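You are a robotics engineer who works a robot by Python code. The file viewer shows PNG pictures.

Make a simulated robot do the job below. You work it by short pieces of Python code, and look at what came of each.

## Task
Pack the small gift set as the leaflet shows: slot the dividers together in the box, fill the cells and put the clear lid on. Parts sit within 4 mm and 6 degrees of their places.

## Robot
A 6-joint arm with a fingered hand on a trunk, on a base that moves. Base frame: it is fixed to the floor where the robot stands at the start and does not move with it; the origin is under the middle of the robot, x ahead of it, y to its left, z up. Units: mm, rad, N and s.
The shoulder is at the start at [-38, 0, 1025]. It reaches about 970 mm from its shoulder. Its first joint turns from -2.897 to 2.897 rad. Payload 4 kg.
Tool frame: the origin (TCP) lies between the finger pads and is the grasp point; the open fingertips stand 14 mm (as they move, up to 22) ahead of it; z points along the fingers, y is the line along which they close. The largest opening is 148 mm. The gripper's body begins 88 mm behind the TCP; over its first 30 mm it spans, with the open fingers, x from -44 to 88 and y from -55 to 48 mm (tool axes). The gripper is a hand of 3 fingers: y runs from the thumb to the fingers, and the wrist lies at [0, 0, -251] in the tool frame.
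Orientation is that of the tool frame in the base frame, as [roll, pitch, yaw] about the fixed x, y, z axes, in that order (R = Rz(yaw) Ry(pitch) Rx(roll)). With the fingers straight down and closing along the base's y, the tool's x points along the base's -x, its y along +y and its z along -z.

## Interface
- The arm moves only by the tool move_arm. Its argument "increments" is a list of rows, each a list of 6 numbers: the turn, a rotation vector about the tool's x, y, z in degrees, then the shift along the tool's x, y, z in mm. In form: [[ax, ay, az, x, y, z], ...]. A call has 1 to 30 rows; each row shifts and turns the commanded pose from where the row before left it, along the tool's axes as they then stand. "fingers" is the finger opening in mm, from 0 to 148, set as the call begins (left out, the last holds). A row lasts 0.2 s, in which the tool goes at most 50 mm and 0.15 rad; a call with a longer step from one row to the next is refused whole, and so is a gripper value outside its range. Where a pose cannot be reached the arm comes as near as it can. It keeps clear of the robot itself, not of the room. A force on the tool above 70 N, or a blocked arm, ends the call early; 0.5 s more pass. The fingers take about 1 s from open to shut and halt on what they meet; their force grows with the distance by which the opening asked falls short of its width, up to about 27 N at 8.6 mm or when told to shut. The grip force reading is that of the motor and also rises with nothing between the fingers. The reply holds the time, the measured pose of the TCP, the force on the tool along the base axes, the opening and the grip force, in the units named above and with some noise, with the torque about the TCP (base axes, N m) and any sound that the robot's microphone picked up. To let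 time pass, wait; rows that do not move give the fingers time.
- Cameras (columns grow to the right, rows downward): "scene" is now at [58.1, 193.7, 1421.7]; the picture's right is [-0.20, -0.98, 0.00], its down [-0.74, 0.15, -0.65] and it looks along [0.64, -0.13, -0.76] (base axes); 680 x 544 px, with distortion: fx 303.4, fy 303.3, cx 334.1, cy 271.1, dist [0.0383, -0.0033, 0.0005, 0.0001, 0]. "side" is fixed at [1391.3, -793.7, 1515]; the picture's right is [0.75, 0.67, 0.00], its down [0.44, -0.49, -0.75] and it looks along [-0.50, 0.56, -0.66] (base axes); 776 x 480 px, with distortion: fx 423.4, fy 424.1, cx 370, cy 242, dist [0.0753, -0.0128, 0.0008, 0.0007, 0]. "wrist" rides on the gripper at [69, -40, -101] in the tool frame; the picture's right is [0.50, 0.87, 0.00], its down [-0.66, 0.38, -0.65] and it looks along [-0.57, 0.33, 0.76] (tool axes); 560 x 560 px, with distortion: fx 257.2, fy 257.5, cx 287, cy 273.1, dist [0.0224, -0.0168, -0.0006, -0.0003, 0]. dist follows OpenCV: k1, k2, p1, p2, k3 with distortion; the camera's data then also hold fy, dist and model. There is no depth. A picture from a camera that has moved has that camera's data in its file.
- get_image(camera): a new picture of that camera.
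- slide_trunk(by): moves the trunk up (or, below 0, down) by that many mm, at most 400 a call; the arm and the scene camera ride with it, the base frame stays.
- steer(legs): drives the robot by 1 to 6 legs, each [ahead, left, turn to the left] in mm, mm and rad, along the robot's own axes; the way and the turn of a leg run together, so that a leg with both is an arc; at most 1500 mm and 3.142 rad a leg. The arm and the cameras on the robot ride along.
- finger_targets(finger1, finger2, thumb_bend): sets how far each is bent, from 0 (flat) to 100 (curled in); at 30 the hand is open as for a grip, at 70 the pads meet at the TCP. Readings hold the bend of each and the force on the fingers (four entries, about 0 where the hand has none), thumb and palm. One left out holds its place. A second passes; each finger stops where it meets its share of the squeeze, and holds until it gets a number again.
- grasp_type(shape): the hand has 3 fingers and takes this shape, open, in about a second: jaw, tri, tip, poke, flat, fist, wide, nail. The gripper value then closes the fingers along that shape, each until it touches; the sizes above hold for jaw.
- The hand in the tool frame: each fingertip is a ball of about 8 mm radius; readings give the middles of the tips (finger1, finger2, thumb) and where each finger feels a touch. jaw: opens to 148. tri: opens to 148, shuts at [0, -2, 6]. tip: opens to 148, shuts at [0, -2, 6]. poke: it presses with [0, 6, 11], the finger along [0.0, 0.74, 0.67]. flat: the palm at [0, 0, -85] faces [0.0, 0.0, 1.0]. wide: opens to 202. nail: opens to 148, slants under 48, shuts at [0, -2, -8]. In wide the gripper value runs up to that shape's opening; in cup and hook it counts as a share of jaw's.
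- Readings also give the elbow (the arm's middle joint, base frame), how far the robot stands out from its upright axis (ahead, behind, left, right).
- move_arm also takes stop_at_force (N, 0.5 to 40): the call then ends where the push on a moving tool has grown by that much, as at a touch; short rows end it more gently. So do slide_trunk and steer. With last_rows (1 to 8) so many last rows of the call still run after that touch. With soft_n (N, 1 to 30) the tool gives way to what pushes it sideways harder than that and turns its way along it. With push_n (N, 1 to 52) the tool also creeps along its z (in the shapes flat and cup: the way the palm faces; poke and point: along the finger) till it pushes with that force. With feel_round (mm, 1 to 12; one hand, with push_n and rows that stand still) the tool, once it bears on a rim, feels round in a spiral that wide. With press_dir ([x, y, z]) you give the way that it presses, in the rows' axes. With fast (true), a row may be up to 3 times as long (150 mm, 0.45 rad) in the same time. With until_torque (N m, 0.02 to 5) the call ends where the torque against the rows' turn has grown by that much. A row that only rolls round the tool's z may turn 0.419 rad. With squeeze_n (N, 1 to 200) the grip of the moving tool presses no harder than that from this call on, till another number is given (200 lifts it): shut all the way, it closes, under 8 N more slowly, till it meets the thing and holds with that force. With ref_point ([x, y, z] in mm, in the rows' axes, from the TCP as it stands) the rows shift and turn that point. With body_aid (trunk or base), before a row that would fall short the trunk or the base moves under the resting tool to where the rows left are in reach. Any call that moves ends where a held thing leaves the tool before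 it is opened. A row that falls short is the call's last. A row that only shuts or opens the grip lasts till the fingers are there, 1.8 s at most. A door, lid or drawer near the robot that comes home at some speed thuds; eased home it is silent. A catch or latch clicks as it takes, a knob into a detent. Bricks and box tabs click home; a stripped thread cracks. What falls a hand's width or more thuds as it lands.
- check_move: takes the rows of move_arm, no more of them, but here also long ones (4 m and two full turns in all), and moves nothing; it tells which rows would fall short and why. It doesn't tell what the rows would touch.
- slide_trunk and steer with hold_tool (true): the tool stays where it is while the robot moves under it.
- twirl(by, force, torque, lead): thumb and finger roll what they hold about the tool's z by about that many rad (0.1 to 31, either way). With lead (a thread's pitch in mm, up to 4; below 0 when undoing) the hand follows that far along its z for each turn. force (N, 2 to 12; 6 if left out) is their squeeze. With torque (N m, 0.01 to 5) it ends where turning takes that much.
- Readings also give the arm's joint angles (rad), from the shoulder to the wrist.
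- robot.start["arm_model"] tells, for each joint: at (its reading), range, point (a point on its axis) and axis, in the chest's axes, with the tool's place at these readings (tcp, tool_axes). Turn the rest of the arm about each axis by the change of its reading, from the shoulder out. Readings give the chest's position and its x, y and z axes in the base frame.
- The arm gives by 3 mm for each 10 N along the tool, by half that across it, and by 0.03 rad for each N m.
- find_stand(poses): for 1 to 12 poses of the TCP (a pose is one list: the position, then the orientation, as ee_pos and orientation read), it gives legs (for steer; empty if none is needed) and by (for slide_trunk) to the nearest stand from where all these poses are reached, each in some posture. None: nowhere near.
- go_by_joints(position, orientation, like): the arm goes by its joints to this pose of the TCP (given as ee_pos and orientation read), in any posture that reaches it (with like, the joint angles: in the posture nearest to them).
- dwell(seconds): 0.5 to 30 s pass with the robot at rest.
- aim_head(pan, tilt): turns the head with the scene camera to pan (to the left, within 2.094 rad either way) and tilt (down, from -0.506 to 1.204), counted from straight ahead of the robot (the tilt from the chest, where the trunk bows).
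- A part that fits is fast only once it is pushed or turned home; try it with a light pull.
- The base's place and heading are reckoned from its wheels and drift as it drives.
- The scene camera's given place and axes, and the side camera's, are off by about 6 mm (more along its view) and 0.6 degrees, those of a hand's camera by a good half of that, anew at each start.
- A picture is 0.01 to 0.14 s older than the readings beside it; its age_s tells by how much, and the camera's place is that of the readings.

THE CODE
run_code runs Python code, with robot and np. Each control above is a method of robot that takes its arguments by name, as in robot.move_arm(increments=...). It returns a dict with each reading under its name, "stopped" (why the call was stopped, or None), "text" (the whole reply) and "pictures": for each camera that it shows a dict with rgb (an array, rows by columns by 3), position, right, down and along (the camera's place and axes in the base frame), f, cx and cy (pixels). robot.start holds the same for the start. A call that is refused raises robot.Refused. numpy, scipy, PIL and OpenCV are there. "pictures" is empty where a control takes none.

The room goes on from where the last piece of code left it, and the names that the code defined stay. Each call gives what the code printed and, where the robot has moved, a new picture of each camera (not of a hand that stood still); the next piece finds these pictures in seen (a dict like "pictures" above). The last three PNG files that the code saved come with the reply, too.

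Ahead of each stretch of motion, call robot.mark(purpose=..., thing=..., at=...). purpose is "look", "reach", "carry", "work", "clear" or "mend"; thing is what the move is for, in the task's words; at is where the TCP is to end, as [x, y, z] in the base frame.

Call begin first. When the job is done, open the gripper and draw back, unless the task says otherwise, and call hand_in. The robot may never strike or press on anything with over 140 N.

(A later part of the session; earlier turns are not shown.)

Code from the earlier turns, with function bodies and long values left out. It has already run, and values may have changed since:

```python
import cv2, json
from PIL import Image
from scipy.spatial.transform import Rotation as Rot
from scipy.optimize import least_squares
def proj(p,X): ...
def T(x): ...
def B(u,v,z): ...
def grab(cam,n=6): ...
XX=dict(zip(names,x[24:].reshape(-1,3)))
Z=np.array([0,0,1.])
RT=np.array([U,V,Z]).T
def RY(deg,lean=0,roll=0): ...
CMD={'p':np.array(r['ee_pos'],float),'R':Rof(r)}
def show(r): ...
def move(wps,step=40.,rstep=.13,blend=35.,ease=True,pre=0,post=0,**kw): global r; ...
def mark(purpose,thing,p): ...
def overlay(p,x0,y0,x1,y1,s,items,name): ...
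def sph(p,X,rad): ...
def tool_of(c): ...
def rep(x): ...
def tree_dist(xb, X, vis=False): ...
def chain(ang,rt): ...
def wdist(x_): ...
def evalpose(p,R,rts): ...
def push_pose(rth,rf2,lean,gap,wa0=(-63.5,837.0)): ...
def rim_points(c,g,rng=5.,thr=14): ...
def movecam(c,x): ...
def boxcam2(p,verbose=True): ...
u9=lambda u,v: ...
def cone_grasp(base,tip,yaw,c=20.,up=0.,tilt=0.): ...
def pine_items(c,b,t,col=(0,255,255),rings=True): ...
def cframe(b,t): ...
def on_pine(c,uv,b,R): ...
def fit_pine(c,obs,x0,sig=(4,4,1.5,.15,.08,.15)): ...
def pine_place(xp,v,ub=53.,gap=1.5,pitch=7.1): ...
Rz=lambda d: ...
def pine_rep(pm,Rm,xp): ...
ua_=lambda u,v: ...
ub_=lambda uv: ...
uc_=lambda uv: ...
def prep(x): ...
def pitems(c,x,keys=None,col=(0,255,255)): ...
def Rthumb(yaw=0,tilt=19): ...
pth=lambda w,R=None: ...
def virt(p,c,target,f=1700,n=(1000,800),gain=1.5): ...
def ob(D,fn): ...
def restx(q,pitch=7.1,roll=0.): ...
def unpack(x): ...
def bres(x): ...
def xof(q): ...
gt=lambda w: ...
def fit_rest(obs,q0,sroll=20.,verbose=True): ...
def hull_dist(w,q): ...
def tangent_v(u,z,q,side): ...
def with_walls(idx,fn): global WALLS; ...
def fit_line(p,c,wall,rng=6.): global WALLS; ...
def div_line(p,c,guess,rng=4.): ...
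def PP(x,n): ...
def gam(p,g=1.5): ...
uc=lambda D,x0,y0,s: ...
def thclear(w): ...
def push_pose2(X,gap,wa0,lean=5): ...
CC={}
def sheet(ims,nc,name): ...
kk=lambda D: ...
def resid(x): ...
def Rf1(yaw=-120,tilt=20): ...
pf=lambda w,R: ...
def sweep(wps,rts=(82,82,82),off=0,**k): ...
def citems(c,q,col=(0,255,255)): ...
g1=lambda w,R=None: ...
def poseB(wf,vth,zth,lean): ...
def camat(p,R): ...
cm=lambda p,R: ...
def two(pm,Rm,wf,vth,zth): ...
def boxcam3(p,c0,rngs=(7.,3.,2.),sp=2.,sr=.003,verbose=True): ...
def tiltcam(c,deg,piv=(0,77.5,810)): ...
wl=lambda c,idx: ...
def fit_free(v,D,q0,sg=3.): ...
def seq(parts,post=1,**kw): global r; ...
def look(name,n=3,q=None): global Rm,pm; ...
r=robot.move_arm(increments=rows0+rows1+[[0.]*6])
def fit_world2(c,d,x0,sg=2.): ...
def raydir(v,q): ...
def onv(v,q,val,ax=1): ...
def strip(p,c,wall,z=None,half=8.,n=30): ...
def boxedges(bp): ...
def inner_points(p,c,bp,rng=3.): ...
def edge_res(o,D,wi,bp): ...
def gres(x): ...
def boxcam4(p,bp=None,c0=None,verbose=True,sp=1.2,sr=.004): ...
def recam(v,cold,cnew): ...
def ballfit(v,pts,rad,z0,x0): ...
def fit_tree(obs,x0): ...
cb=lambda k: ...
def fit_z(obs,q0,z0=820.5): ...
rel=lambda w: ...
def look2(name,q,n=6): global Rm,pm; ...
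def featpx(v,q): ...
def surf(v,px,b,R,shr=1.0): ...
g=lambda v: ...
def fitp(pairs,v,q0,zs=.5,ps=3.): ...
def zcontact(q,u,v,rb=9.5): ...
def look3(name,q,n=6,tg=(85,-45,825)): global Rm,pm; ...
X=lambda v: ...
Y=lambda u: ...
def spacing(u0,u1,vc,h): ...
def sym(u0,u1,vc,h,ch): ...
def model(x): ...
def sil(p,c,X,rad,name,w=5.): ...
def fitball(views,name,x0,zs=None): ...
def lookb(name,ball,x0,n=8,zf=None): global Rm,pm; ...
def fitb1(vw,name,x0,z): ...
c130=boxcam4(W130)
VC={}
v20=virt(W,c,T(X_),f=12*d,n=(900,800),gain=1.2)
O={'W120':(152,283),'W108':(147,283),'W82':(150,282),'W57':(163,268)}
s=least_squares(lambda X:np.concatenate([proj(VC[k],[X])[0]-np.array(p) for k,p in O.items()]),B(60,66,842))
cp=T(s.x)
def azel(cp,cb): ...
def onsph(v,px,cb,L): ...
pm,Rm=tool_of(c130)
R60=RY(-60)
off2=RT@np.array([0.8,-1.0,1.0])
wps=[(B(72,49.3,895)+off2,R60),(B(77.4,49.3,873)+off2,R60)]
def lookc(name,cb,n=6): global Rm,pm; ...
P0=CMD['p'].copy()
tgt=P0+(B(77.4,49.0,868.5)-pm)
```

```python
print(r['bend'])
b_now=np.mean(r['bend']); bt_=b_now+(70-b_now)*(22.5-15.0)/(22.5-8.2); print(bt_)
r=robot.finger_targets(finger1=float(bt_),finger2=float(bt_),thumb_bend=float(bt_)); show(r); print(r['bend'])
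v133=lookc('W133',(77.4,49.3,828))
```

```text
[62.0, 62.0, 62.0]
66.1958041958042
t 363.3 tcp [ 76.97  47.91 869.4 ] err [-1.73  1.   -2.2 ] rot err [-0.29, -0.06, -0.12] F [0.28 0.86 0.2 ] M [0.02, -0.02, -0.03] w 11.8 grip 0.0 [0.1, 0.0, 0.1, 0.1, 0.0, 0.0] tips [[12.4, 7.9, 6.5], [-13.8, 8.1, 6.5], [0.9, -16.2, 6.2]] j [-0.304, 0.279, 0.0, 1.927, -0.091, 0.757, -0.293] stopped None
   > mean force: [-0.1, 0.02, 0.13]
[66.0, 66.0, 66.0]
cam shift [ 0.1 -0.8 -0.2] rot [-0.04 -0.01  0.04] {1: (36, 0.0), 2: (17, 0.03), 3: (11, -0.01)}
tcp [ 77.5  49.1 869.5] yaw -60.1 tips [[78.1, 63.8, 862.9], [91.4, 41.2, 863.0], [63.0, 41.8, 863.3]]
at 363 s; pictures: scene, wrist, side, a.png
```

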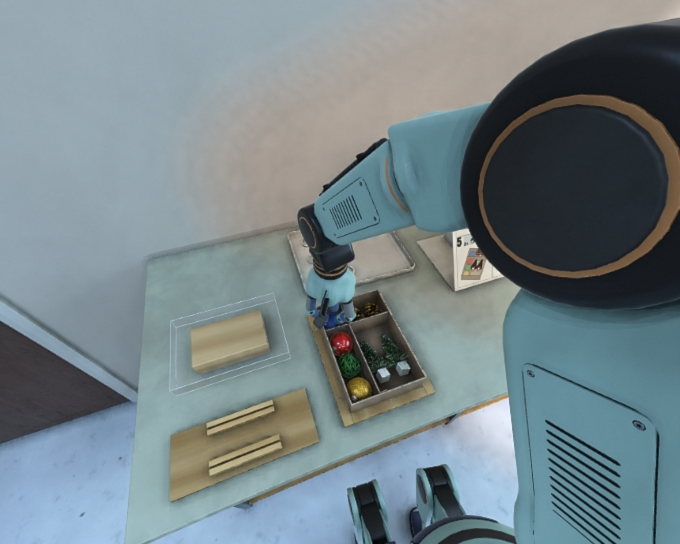

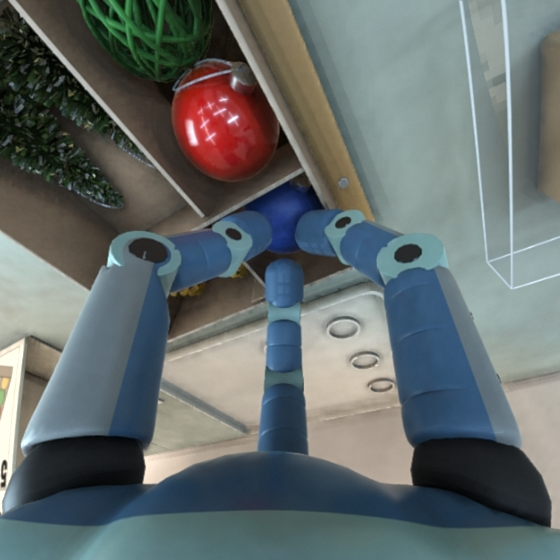

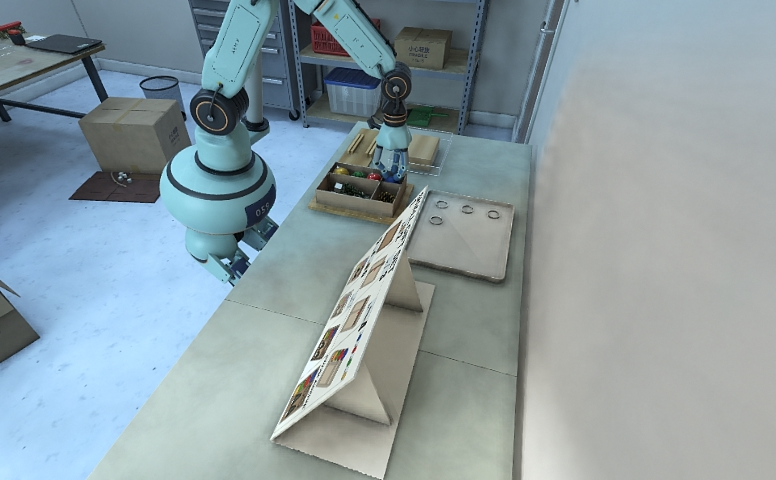

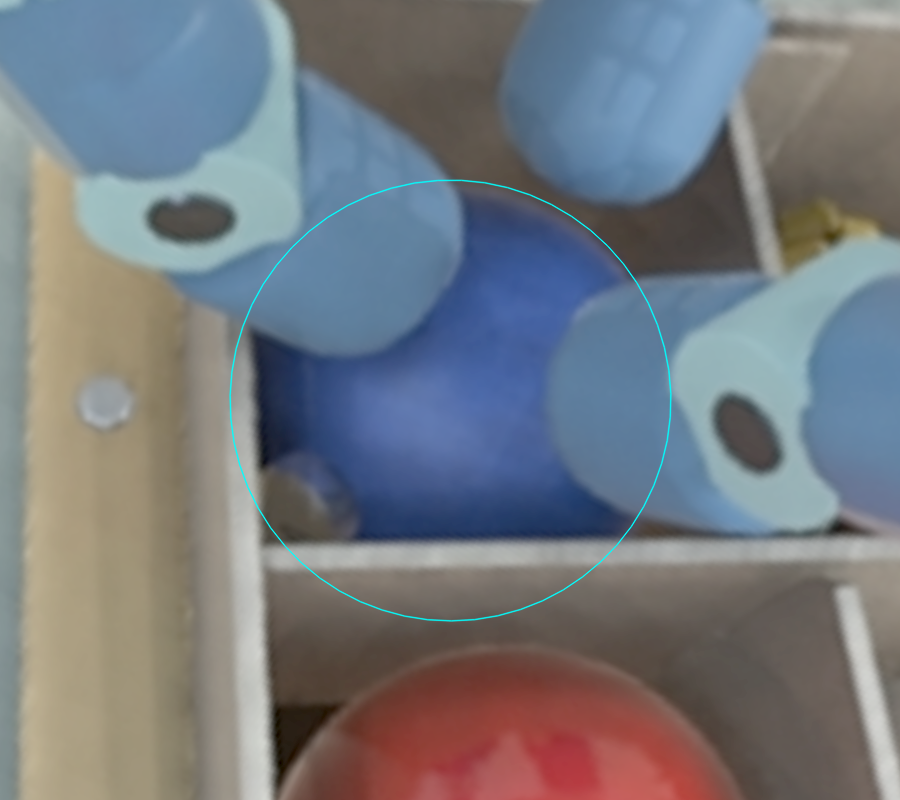

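```python
P0=CMD['p'].copy(); d0=P0-pm
seq([([(B(78.5,47.9,866)+d0,R60)],1.5,.1,0),([(B(78.5,47.9,858.5)+d0,R60)],.55,.1,0)],post=0,stop_at_force=2.0)
v134=lookc('W134',(77.4,49.3,828))
```

```text
t 366.3 tcp [ 77.89  47.05 864.3 ] err [-1.85  1.38  3.66] rot err [-0.29, -0.06, -0.12] F [-0.65  0.74  0.2 ] M [0.0, 0.03, 0.0] w 11.9 grip 0.0 [0.3, 0.0, 0.0, 0.0, 0.0, 0.0] tips [[13.4, 8.3, 5.8], [-13.8, 8.1, 6.5], [-0.1, -14.9, 5.8]] j [-0.298, 0.293, 0.0, 1.927, -0.089, 0.745, -0.297] stopped stopped in row 12: the force on the tool changed by as much as was asked; the commanded pose now lies on the row's line, as far along as the tool got
   > joints allow a turn about the tool's z of: [3.316, -2.618]
   > stopped in row 12: the force on the tool changed by as much as was asked; the commanded pose now lies on the row's line, as far along as the tool got
cam shift [-0.3 -0.3  0.2] rot [-0.1   0.05 -0.  ] {1: (35, 0.01), 2: (15, -0.0), 3: (10, -0.03)}
tcp [ 79.2  48.  863.2] yaw -60.1 tips [[79.7, 63.7, 857.3], [93.0, 40.0, 856.7], [66.3, 40.5, 857.4]]
at 367 s; pictures: scene, wrist, side, a.png
```

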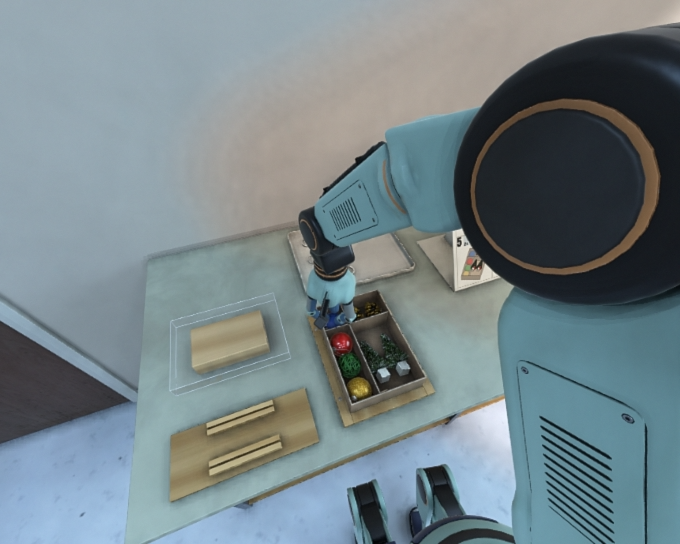

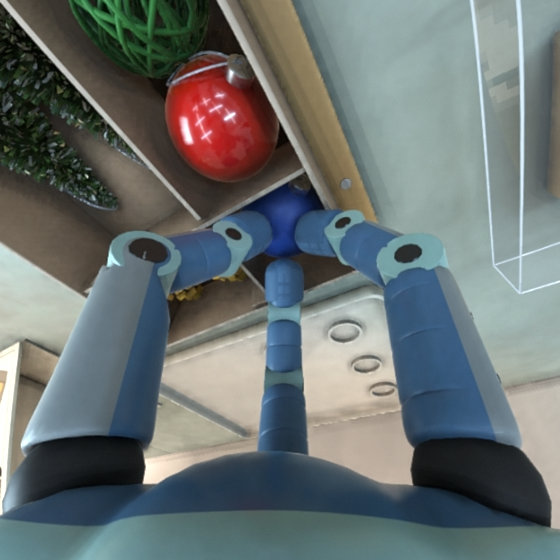

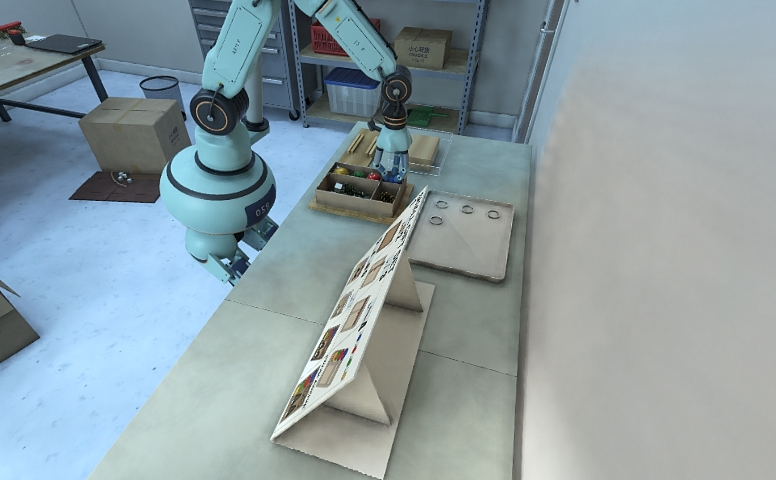

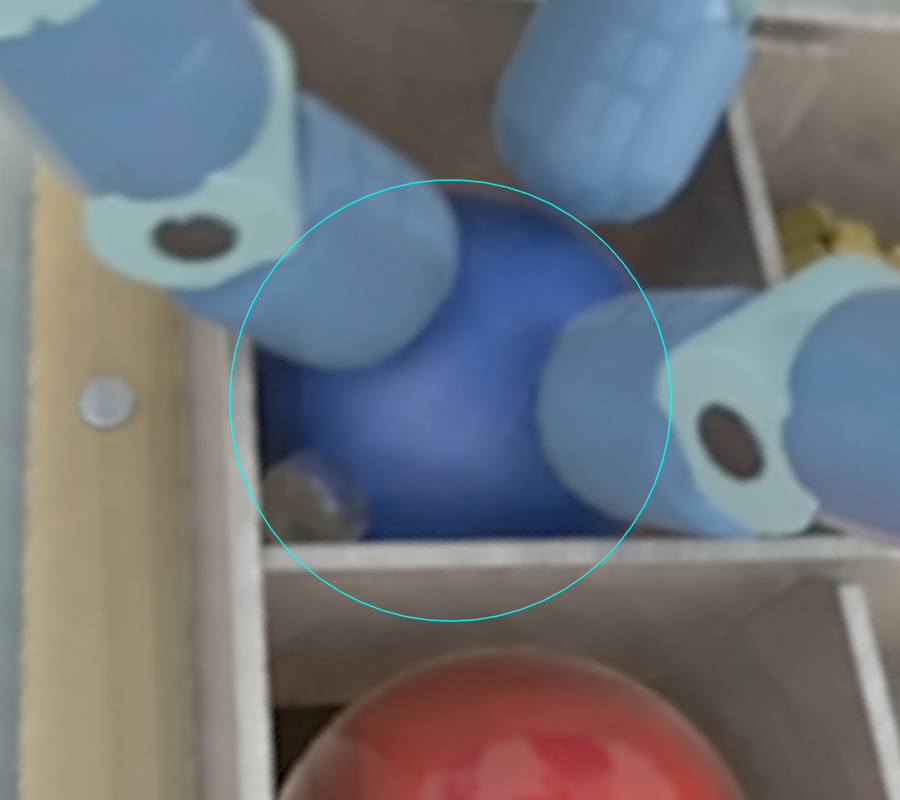

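```python
def handz(hu,hv,psi,cb,rt=15.5,rc=33.3):
    zs=[]
    for a in (150,30,270):
        d=np.hypot(hu+rt*np.cos(np.radians(a+psi))-cb[0],hv+rt*np.sin(np.radians(a+psi))-cb[1]); zs.append(828+np.sqrt(rc*rc-d*d)+6.2)
    return np.round(zs,1)
print('now',handz(79.2,48,-60,(77.4,49.1)),{k:v[0] for k,v in evalpose(pm,Rm,(15.7,16,15)).items()})
for psi0 in (-35,-28,-20):
    print('psi0',psi0)
    for hu,hv,psi,cb in [(72.9,49.6,psi0,(77.4,48.9)),(77.4,48.9,psi0,(79.6,48.6))]+[(81.9,48.2,psi0+d_,(81.9,48.2)) for d_ in (0,15,30,45,58)]:
        z=handz(hu,hv,psi,cb); print('  ',hu,psi,z,{k:v[0] for k,v in evalpose(B(hu,hv,z.max()),RY(psi),(15.5,)*3).items()})
```

```text
now [864.2 862.5 864.1] {'f1': 0.2, 'f2': 6.0, 'th': 4.2}
psi0 -35
   72.9 -35 [861.9 865.6 862.2] {'f1': 2.4, 'f2': 10.1, 'th': 5.0}
   77.4 -35 [862.9 864.7 863. ] {'f1': 2.2, 'f2': 6.4, 'th': 5.5}
   81.9 -35 [863.7 863.7 863.7] {'f1': 2.0, 'f2': 2.9, 'th': 4.3}
   81.9 -20 [863.7 863.7 863.7] {'f1': 4.2, 'f2': 3.1, 'th': 2.6}
   81.9 -5 [863.7 863.7 863.7] {'f1': 6.7, 'f2': 4.2, 'th': 1.8}
   81.9 10 [863.7 863.7 863.7] {'f1': 5.1, 'f2': 6.1, 'th': 1.9}
   81.9 23 [863.7 863.7 863.7] {'f1': 4.3, 'f2': 3.7, 'th': 2.7}
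psi0 -28
   72.9 -28 [861.7 865.6 862.5] {'f1': 3.2, 'f2': 10.1, 'th': 5.7}
   77.4 -28 [862.8 864.7 863.2] {'f1': 3.1, 'f2': 6.3, 'th': 4.6}
   81.9 -28 [863.7 863.7 863.7] {'f1': 3.0, 'f2': 2.9, 'th': 3.4}
   81.9 -13 [863.7 863.7 863.7] {'f1': 5.6, 'f2': 3.5, 'th': 2.1}
   81.9 2 [863.7 863.7 863.7] {'f1': 5.8, 'f2': 5.0, 'th': 1.8}
   81.9 17 [863.7 863.7 863.7] {'f1': 4.6, 'f2': 4.7, 'th': 2.3}
   81.9 30 [863.7 863.7 863.7] {'f1': 4.2, 'f2': 2.6, 'th': 3.5}
psi0 -20
   72.9 -20 [861.4 865.5 862.8] {'f1': 3.8, 'f2': 10.2, 'th': 4.9}
   77.4 -20 [862.7 864.7 863.3] {'f1': 4.3, 'f2': 6.6, 'th': 3.8}
   81.9 -20 [863.7 863.7 863.7] {'f1': 4.2, 'f2': 3.1, 'th': 2.6}
   81.9 -5 [863.7 863.7 863.7] {'f1': 6.7, 'f2': 4.2, 'th': 1.8}
   81.9 10 [863.7 863.7 863.7] {'f1': 5.1, 'f2': 6.1, 'th': 1.9}
   81.9 25 [863.7 863.7 863.7] {'f1': 4.2, 'f2': 3.4, 'th': 2.9}
   81.9 38 [863.7 863.7 863.7] {'f1': 4.4, 'f2': 1.7, 'th': 4.7}
at 367 s; pictures: none, as the robot has not moved
```

```python
P0=CMD['p'].copy(); Rq=CMD['R'].copy(); d0=RT@np.array([0.6,-1.0,1.5]); R30=RY(-30)
mark('mend','blue ball',B(72.9,49.6,865.6))
move([(P0+Z*6,Rq),(B(72.9,49.6,869.5)+d0,R30)],step=3,rstep=.11,blend=2,post=2)
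v135=lookc('W135',(77.4,49.3,828))
```

```text
t 369.1 tcp [ 75.05  49.01 869.3 ] err [ 1.55  0.41 -1.7 ] rot err [-0.01, 0.27, 0.19] F [ 0.62  0.15 -0.5 ] M [-0.02, -0.0, -0.02] w 11.6 grip 0.1 [0.0, 0.0, 0.0, 0.1, 0.0, 0.0] tips [[12.6, 8.1, 5.4], [-13.8, 8.1, 6.5], [-0.1, -14.9, 5.8]] j [-0.304, 0.278, 0.0, 1.932, -0.084, 0.757, -0.829] stopped None
   > mean force: [-0.45, 0.14, -0.15]
   > joints allow a turn about the tool's z of: [3.84, -2.094]
cam shift [0.4 0.  0.4] rot [-0.04 -0.04  0.02] {1: (18, -0.08), 2: (18, -0.02), 3: (12, -0.01)}
tcp [ 75.2  50.  869.3] yaw -29.8 tips [[68.3, 63.3, 863.9], [91.2, 50.2, 862.7], [67.9, 37.1, 863.6]]
at 369 s; pictures: scene, wrist, side, a.png
```

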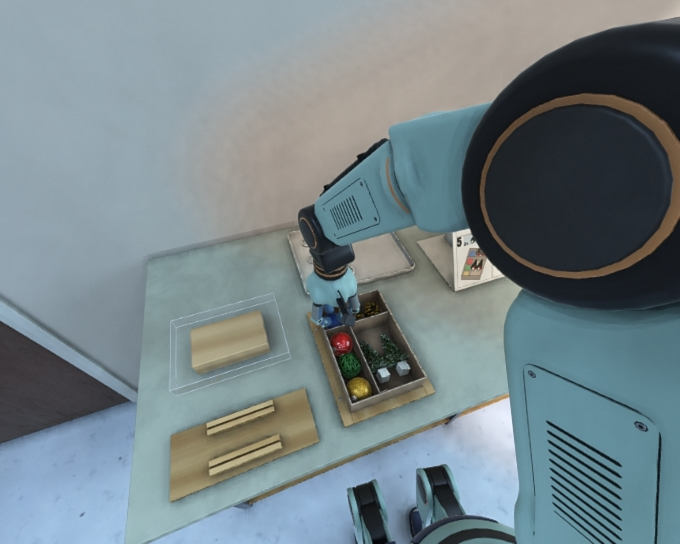

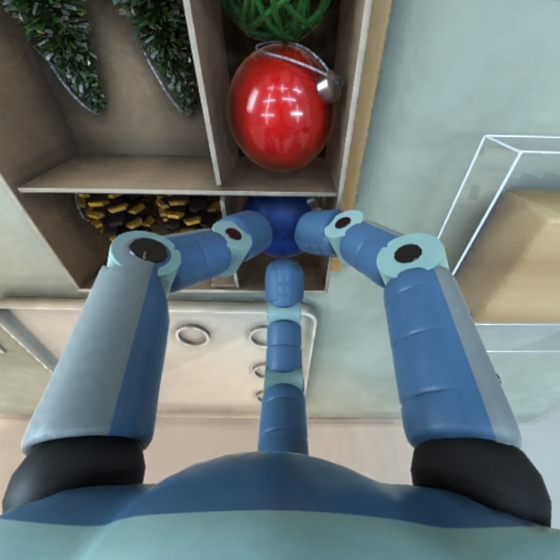

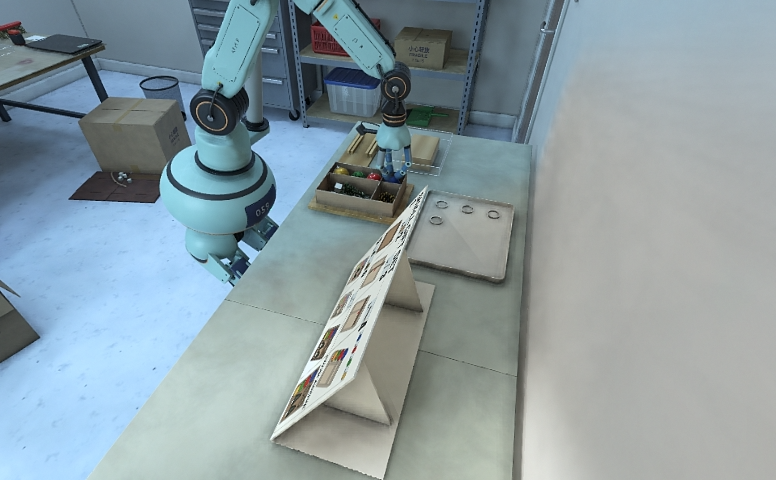

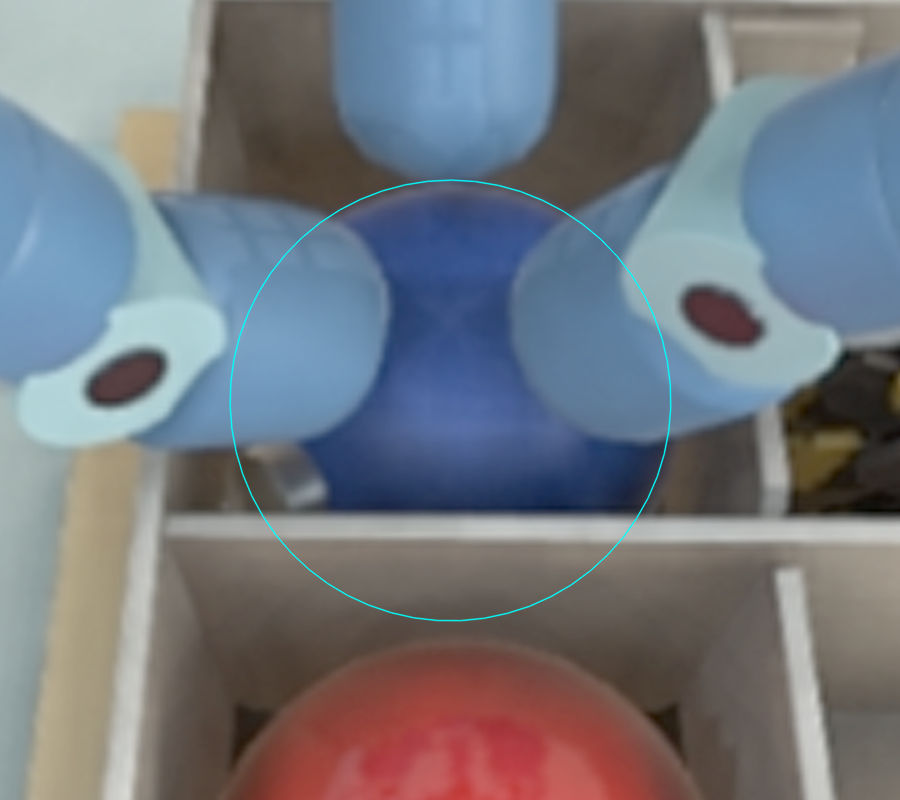

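```python
P0=CMD['p'].copy()
seq([([(P0+RT@np.array([-3.2,-.6,-1.]),R30)],1.7,.1,0),([(P0+RT@np.array([-3.2,-.6,-8.]),R30)],.55,.1,0)],post=0,stop_at_force=2.0)
v136=lookc('W136',(77.4,49.3,828))
```

```text
t 372.4 tcp [ 70.71  48.92 866.9 ] err [0.41 0.92 3.9 ] rot err [-0.03, 0.02, 0.07] F [ 0.5  -0.12  1.6 ] M [-0.01, -0.02, 0.01] w 11.6 grip 0.6 [0.1, 1.5, 0.0, 0.1, 0.0, 0.1] tips [[12.6, 8.1, 5.4], [-13.7, 8.2, 5.8], [-0.1, -14.9, 5.8]] j [-0.302, 0.278, 0.0, 1.948, -0.084, 0.742, -0.827] stopped stopped in row 14: the force on the tool changed by as much as was asked; the commanded pose now lies on the row's line, as far along as the tool got
   > touch: [-, [-12.2, 7.2, 15.3], -]
   > joints allow a turn about the tool's z of: [3.84, -2.094]
   > stopped in row 14: the force on the tool changed by as much as was asked; the commanded pose now lies on the row's line, as far along as the tool got
cam shift [ 0.1 -0.2 -0.2] rot [-0.03  0.03 -0.  ] {1: (22, 0.03), 2: (21, -0.01), 3: (12, 0.0)}
tcp [ 71.8  48.9 865.3] yaw -29.9 tips [[64.9, 62.2, 859.9], [87.7, 49.1, 859.4], [64.4, 35.9, 859.6]]
at 373 s; pictures: scene, wrist, side, a.png
```

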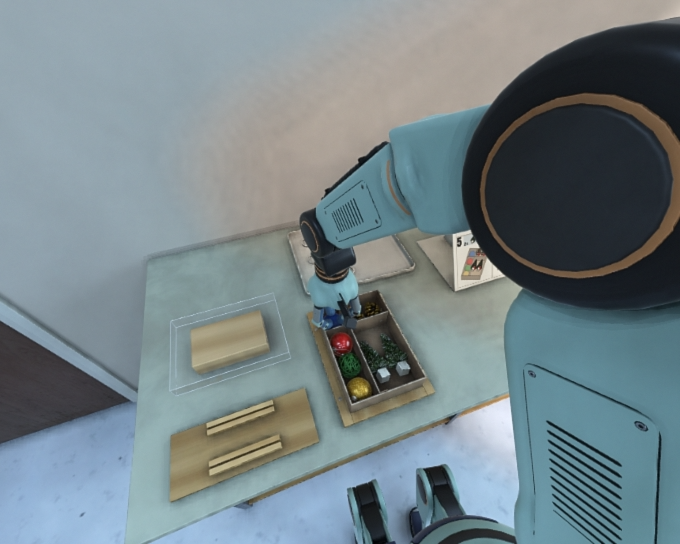

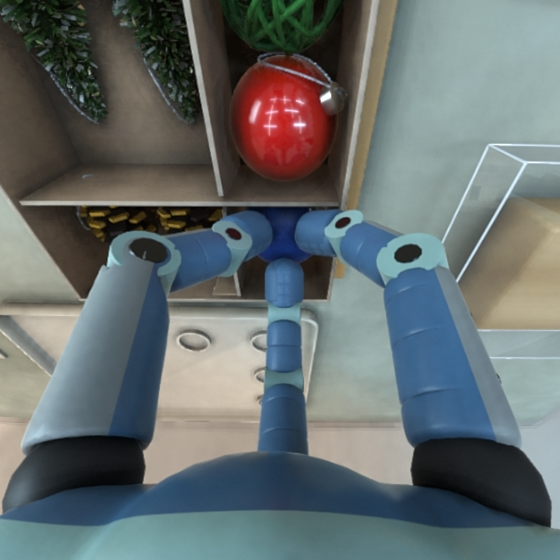

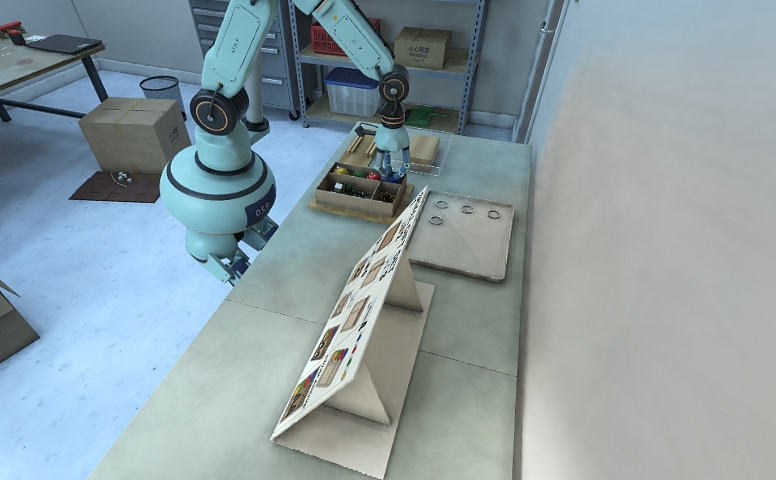

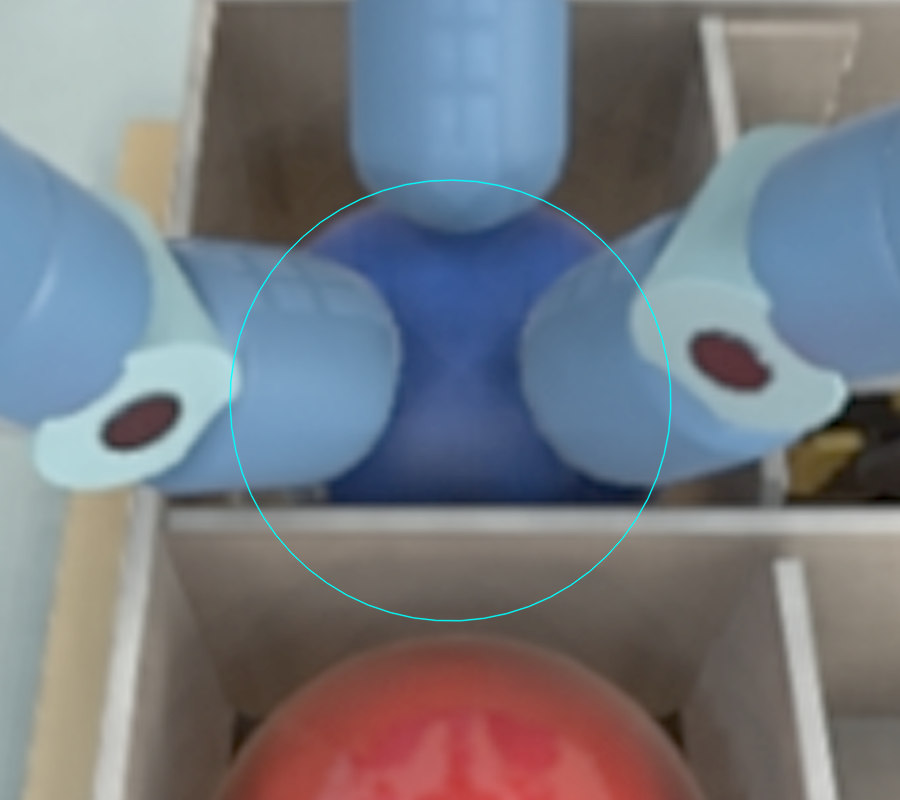

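```python
P0=CMD['p'].copy(); Rq=CMD['R'].copy(); tgt=P0+RT@np.array([10.2,-.3,-2.0])
mark('mend','blue ball',tgt)
move([(tgt,Rq)],step=1.2,ease=True,post=2,push_n=2.2)
v137=lookc('W137',(82.3,49.,828)); x_=fitb1((W137,CC['W137']),'blue',[82,49,0,23.6],828.2)
```

```text
t 375.9 tcp [ 80.44  47.09 862.9 ] err [-0.47 -1.53 -2.  ] rot err [0.06, 0.1, -0.0] F [ 0.14 -0.17  2.3 ] M [0.04, 0.02, 0.04] w 13.1 grip 1.7 [1.9, 0.4, 0.0, 0.0, 0.4, 0.0] tips [[13.8, 9.2, 6.4], [-13.4, 8.7, 6.2], [-0.1, -14.9, 5.8]] j [-0.295, 0.302, 0.0, 1.915, -0.08, 0.749, -0.834] stopped None
   > mean force: [-0.28, 0.62, 2.49]
   > touch: [[13.5, 7.0, 15.9], [-12.4, 6.0, 15.3], [0.1, -11.6, 11.6]]
   > joints allow a turn about the tool's z of: [3.84, -2.094]
cam shift [ 0.4 -1.5 -0.2] rot [-0.07  0.01  0.01] {1: (21, -0.05), 2: (19, 0.03), 3: (9, 0.0)}
tcp [ 81.3  48.6 861.8] yaw -29.8 tips [[73.9, 63.4, 855.4], [97.2, 49.4, 855.5], [74.0, 35.6, 856.0]]
blue [80.6 48.5 23.6] 37 22
at 376 s; pictures: scene, wrist, side, a.png
```

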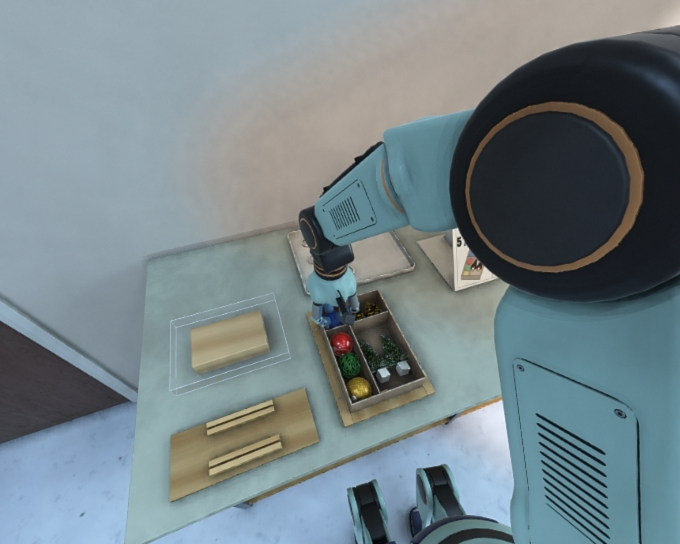

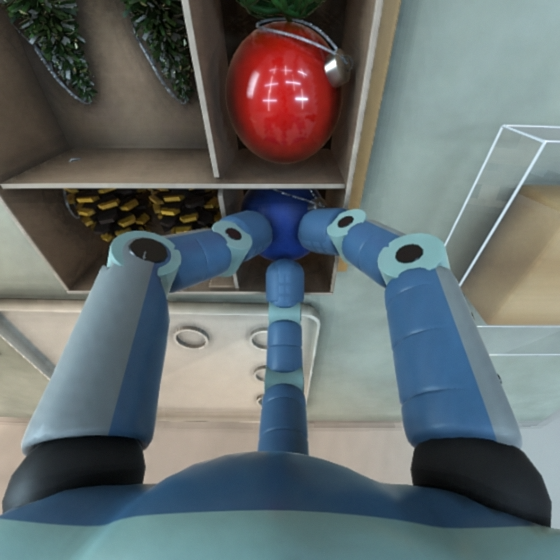

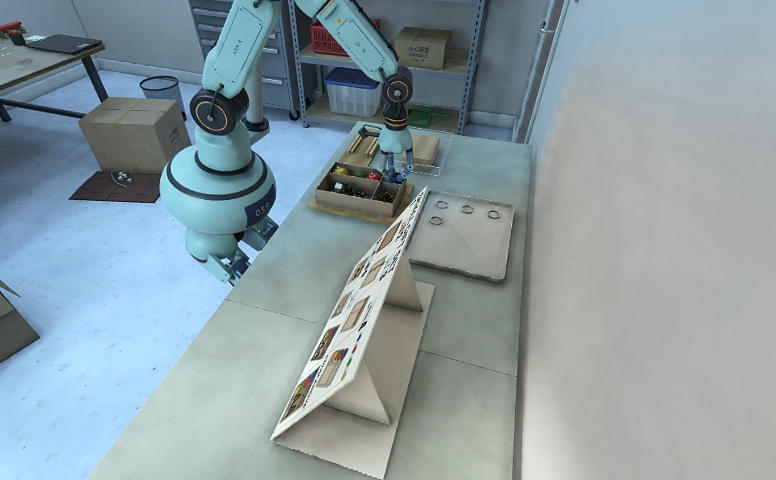

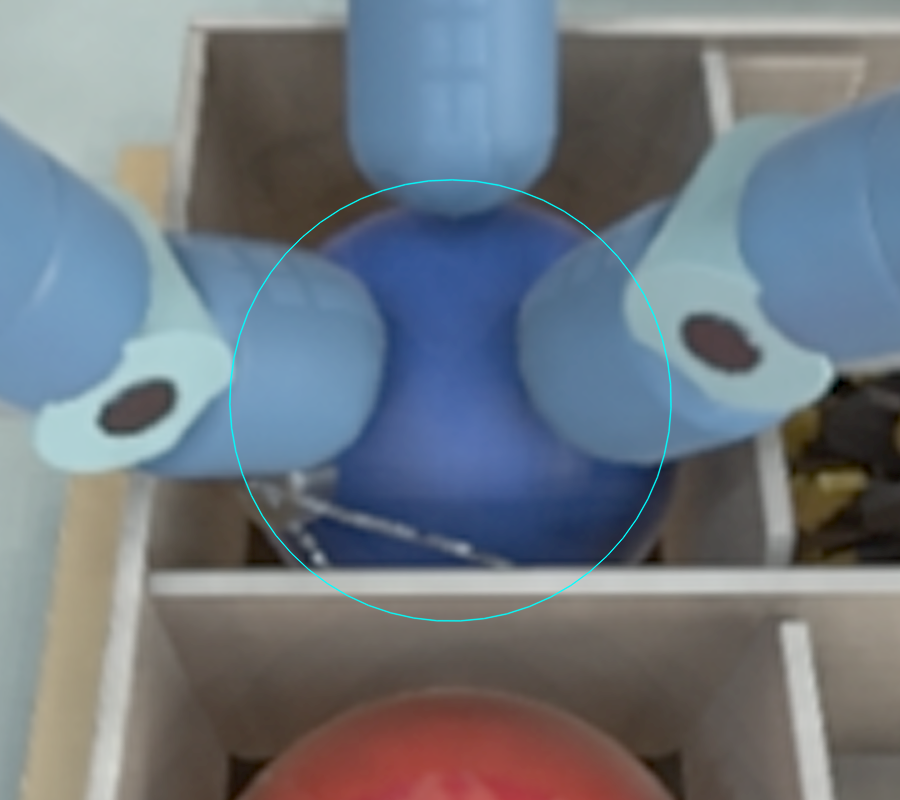

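```python
P0=CMD['p'].copy(); Rq=CMD['R'].copy(); tgt=P0+RT@np.array([1.6,-.3,0]); Rt=Rot.from_rotvec(Z*np.radians(54)).as_matrix()@Rq
mark('mend','blue ball',tgt)
move([(tgt,Rt)],step=5,rstep=.1,ease=True,post=2,push_n=2.5)
v138=lookc('W138',(81.5,48.5,828)); x_=fitb1((W138,CC['W138']),'blue',[81.5,48.5,0,23.6],828.2)
```

```text
t 377.4 tcp [ 80.93  46.97 863.2 ] err [-1.1   0.18  0.3 ] rot err [0.01, -0.06, -37.49] F [-0.45 -0.01  0.9 ] M [0.0, 0.01, -0.04] w 13.3 grip 0.8 [0.2, 0.0, 0.1, 0.1, 0.5, 0.0] tips [[12.7, 8.9, 6.9], [-13.3, 8.1, 6.1], [0.9, -16.5, 6.1]] j [-0.295, 0.302, 0.0, 1.915, -0.079, 0.749, -1.126] stopped stopped in row 5: the held thing left the tool; the commanded pose is now the measured one
   > touch: [-, -, [0.3, -13.7, 12.7]]
   > joints allow a turn about the tool's z of: [4.014, -1.745]
   > stopped in row 5: the held thing left the tool; the commanded pose is now the measured one
cam shift [-0.2  0.2  0.3] rot [-0.06  0.02  0.01] {1: (20, 0.0), 2: (21, -0.03), 3: (1, -0.23)}
tcp [ 82.   48.6 861.9] yaw -13.4 tips [[71.7, 60.2, 855.0], [96.8, 53.4, 855.7], [77.3, 32.8, 855.9]]
blue [78.1 48.4 23.9] 32 19
at 377 s; pictures: scene, wrist, side, a.png
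```

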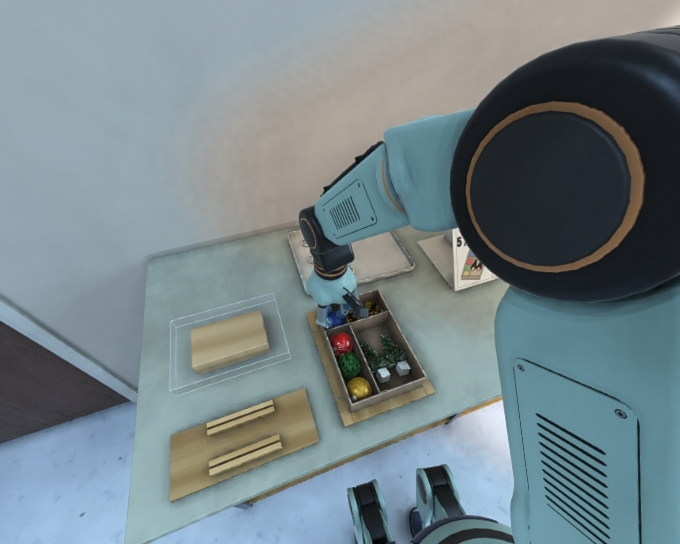

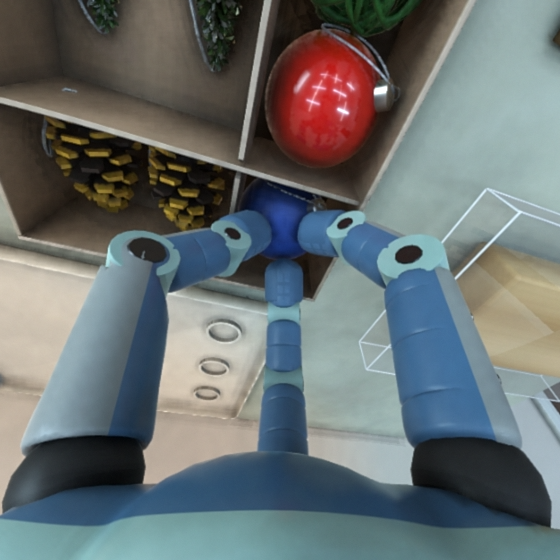

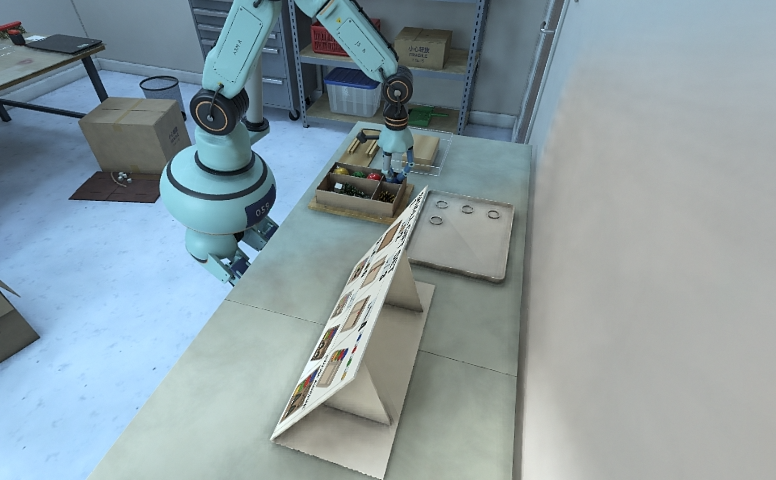

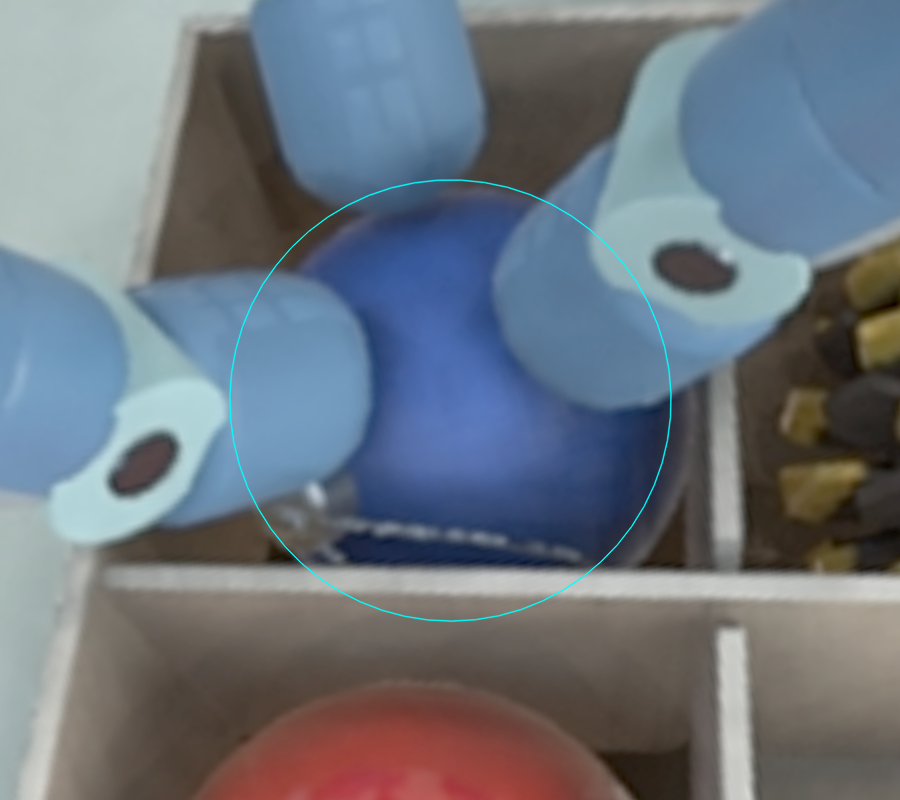

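```python
def ballpts(v,pts,z=828.,R=24.2):
    D=np.array([raydir(v,q) for q in pts]); s=least_squares(lambda x:np.r_[np.linalg.norm(np.cross(D,B(x[0],x[1],z)-v['position']),axis=1)-x[2],(x[2]-R)*.7],[80,48,R]); print(s.x.round(1),s.fun.round(1)); return np.r_[s.x[:2],z]
v138b=virt(W138,CC['W138'],(80,47,828),f=12*np.linalg.norm(B(80,47,828)-CC['W138']['position']),n=(1000,900),gain=2.0); Image.fromarray(v138b['rgb']).save('a.png')
v137b=virt(W137,CC['W137'],(80,47,828),f=12*np.linalg.norm(B(80,47,828)-CC['W137']['position']),n=(1000,900),gain=2.0); Image.fromarray(v137b['rgb']).save('b.png')
cb=ballpts(v138,[(697,430),(682,505),(645,560),(465,195),(520,205),(320,258)]); print(azel(onsph(v138,(305,520),cb,29),cb))
cb=ballpts(v137,[(675,490),(640,560),(520,205),(385,210),(320,245),(585,237)]); print(azel(onsph(v137,(275,495),cb,29),cb))
```

```text
[79.  45.8 24.2] [ 0.1  0.2 -0.2  0.2 -0.3  0.   0. ]
(np.float64(29.0), np.float64(33.9), np.float64(35.9))
[79.4 48.  24.5] [ 0.   0.1  0.1  0.   0.1 -0.1  0.2]
(np.float64(29.0), np.float64(46.8), np.float64(33.6))
at 377 s; pictures: a.png, b.png
```

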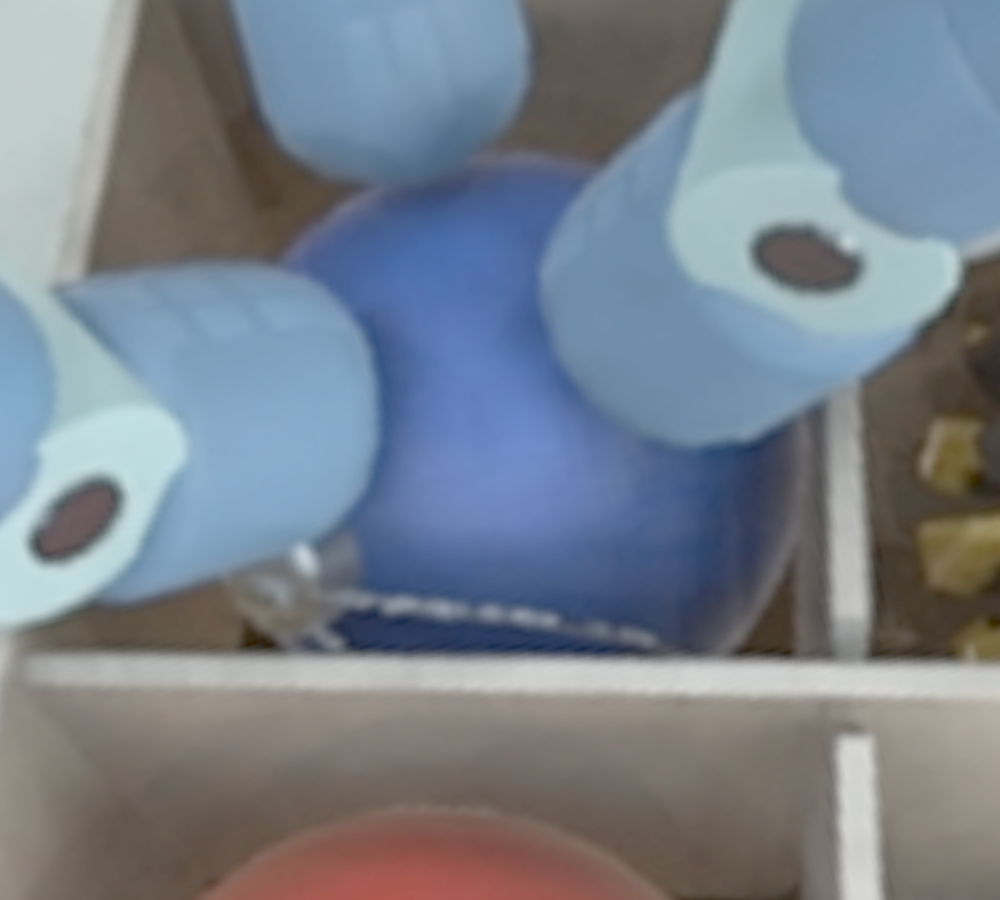

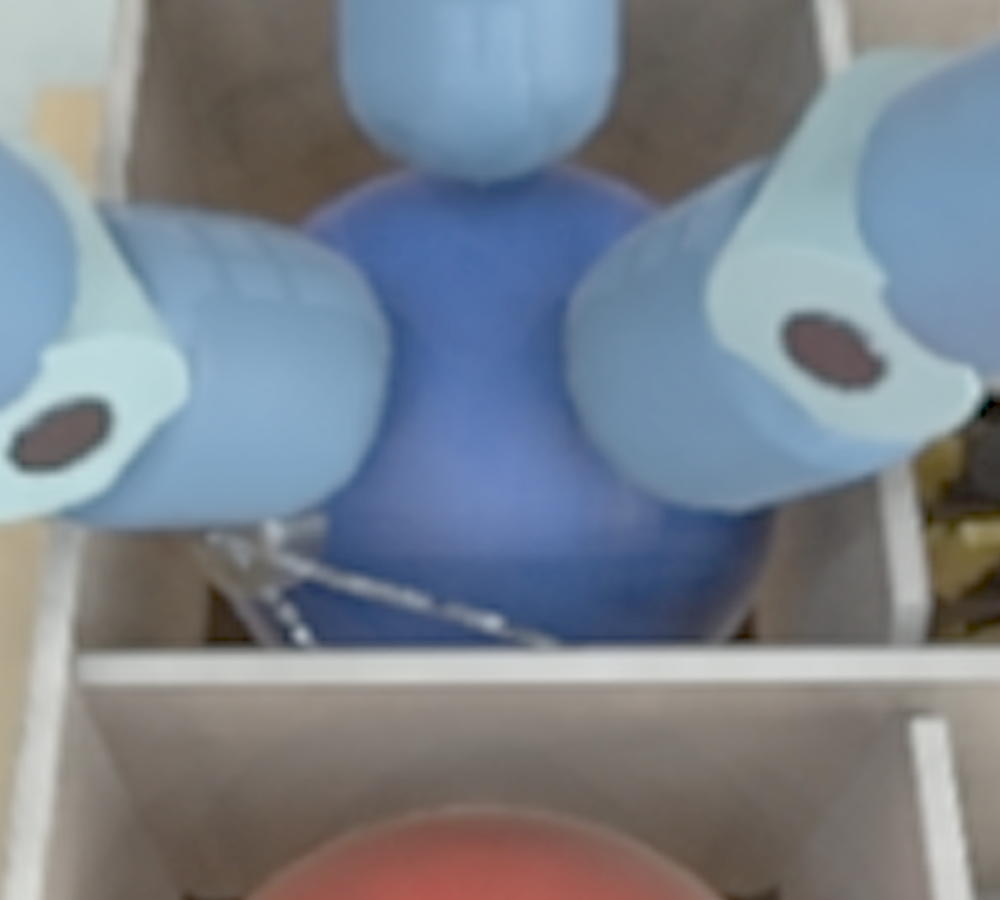

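```python
P0=CMD['p'].copy(); Rq=CMD['R'].copy()
mark('mend','blue ball',P0+Z*8)
move([(P0+Z*8,Rq)],step=4,ease=False); t_l=r['t']
ser=[]
for i in range(14):
    q=robot.get_image(camera='wrist'); ser.append((q.get('t',q.get('taken')),q['pictures']['wrist']))
print(t_l,[s[0] for s in ser])
tiles=[]
for t_,W in ser[:12]:
    c=boxcam4(W,verbose=False); v=virt(W,c,(79,48,828),f=5.5*np.linalg.norm(B(79,48,828)-c['position']),n=(360,330),gain=1.8)
    overlay(v,0,0,360,330,1,[('line',sph(v,B(77.4,49.3,828),24.2),(0,255,255))],'a.png'); im=np.array(Image.open('a.png')); cv2.putText(im,str(t_),(3,15),0,.5,(255,255,0),1); tiles.append(im)
Image.fromarray(np.vstack([np.hstack(tiles[i:i+4]) for i in (0,4,8)])).save('a.png')
```

```text
t 378.2 tcp [ 80.29  50.13 870.1 ] err [-0.64  3.16 -1.1 ] rot err [0.0, 0.0, -0.0] F [ 0.85 -0.06  0.5 ] M [0.04, 0.02, 0.02] w 11.6 grip 0.0 [0.0, 0.1, 0.0, 0.1, 0.0, 0.1] tips [[13.1, 8.2, 5.9], [-13.2, 7.3, 6.2], [-0.5, -14.2, 5.0]] j [-0.295, 0.288, 0.0, 1.911, -0.077, 0.766, -1.127] stopped None
   > joints allow a turn about the tool's z of: [4.014, -1.745]
378.2 ['', '', '', '', '', '', '', '', '', '', '', '', '', '']
at 378 s; pictures: scene, wrist, side, a.png
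```

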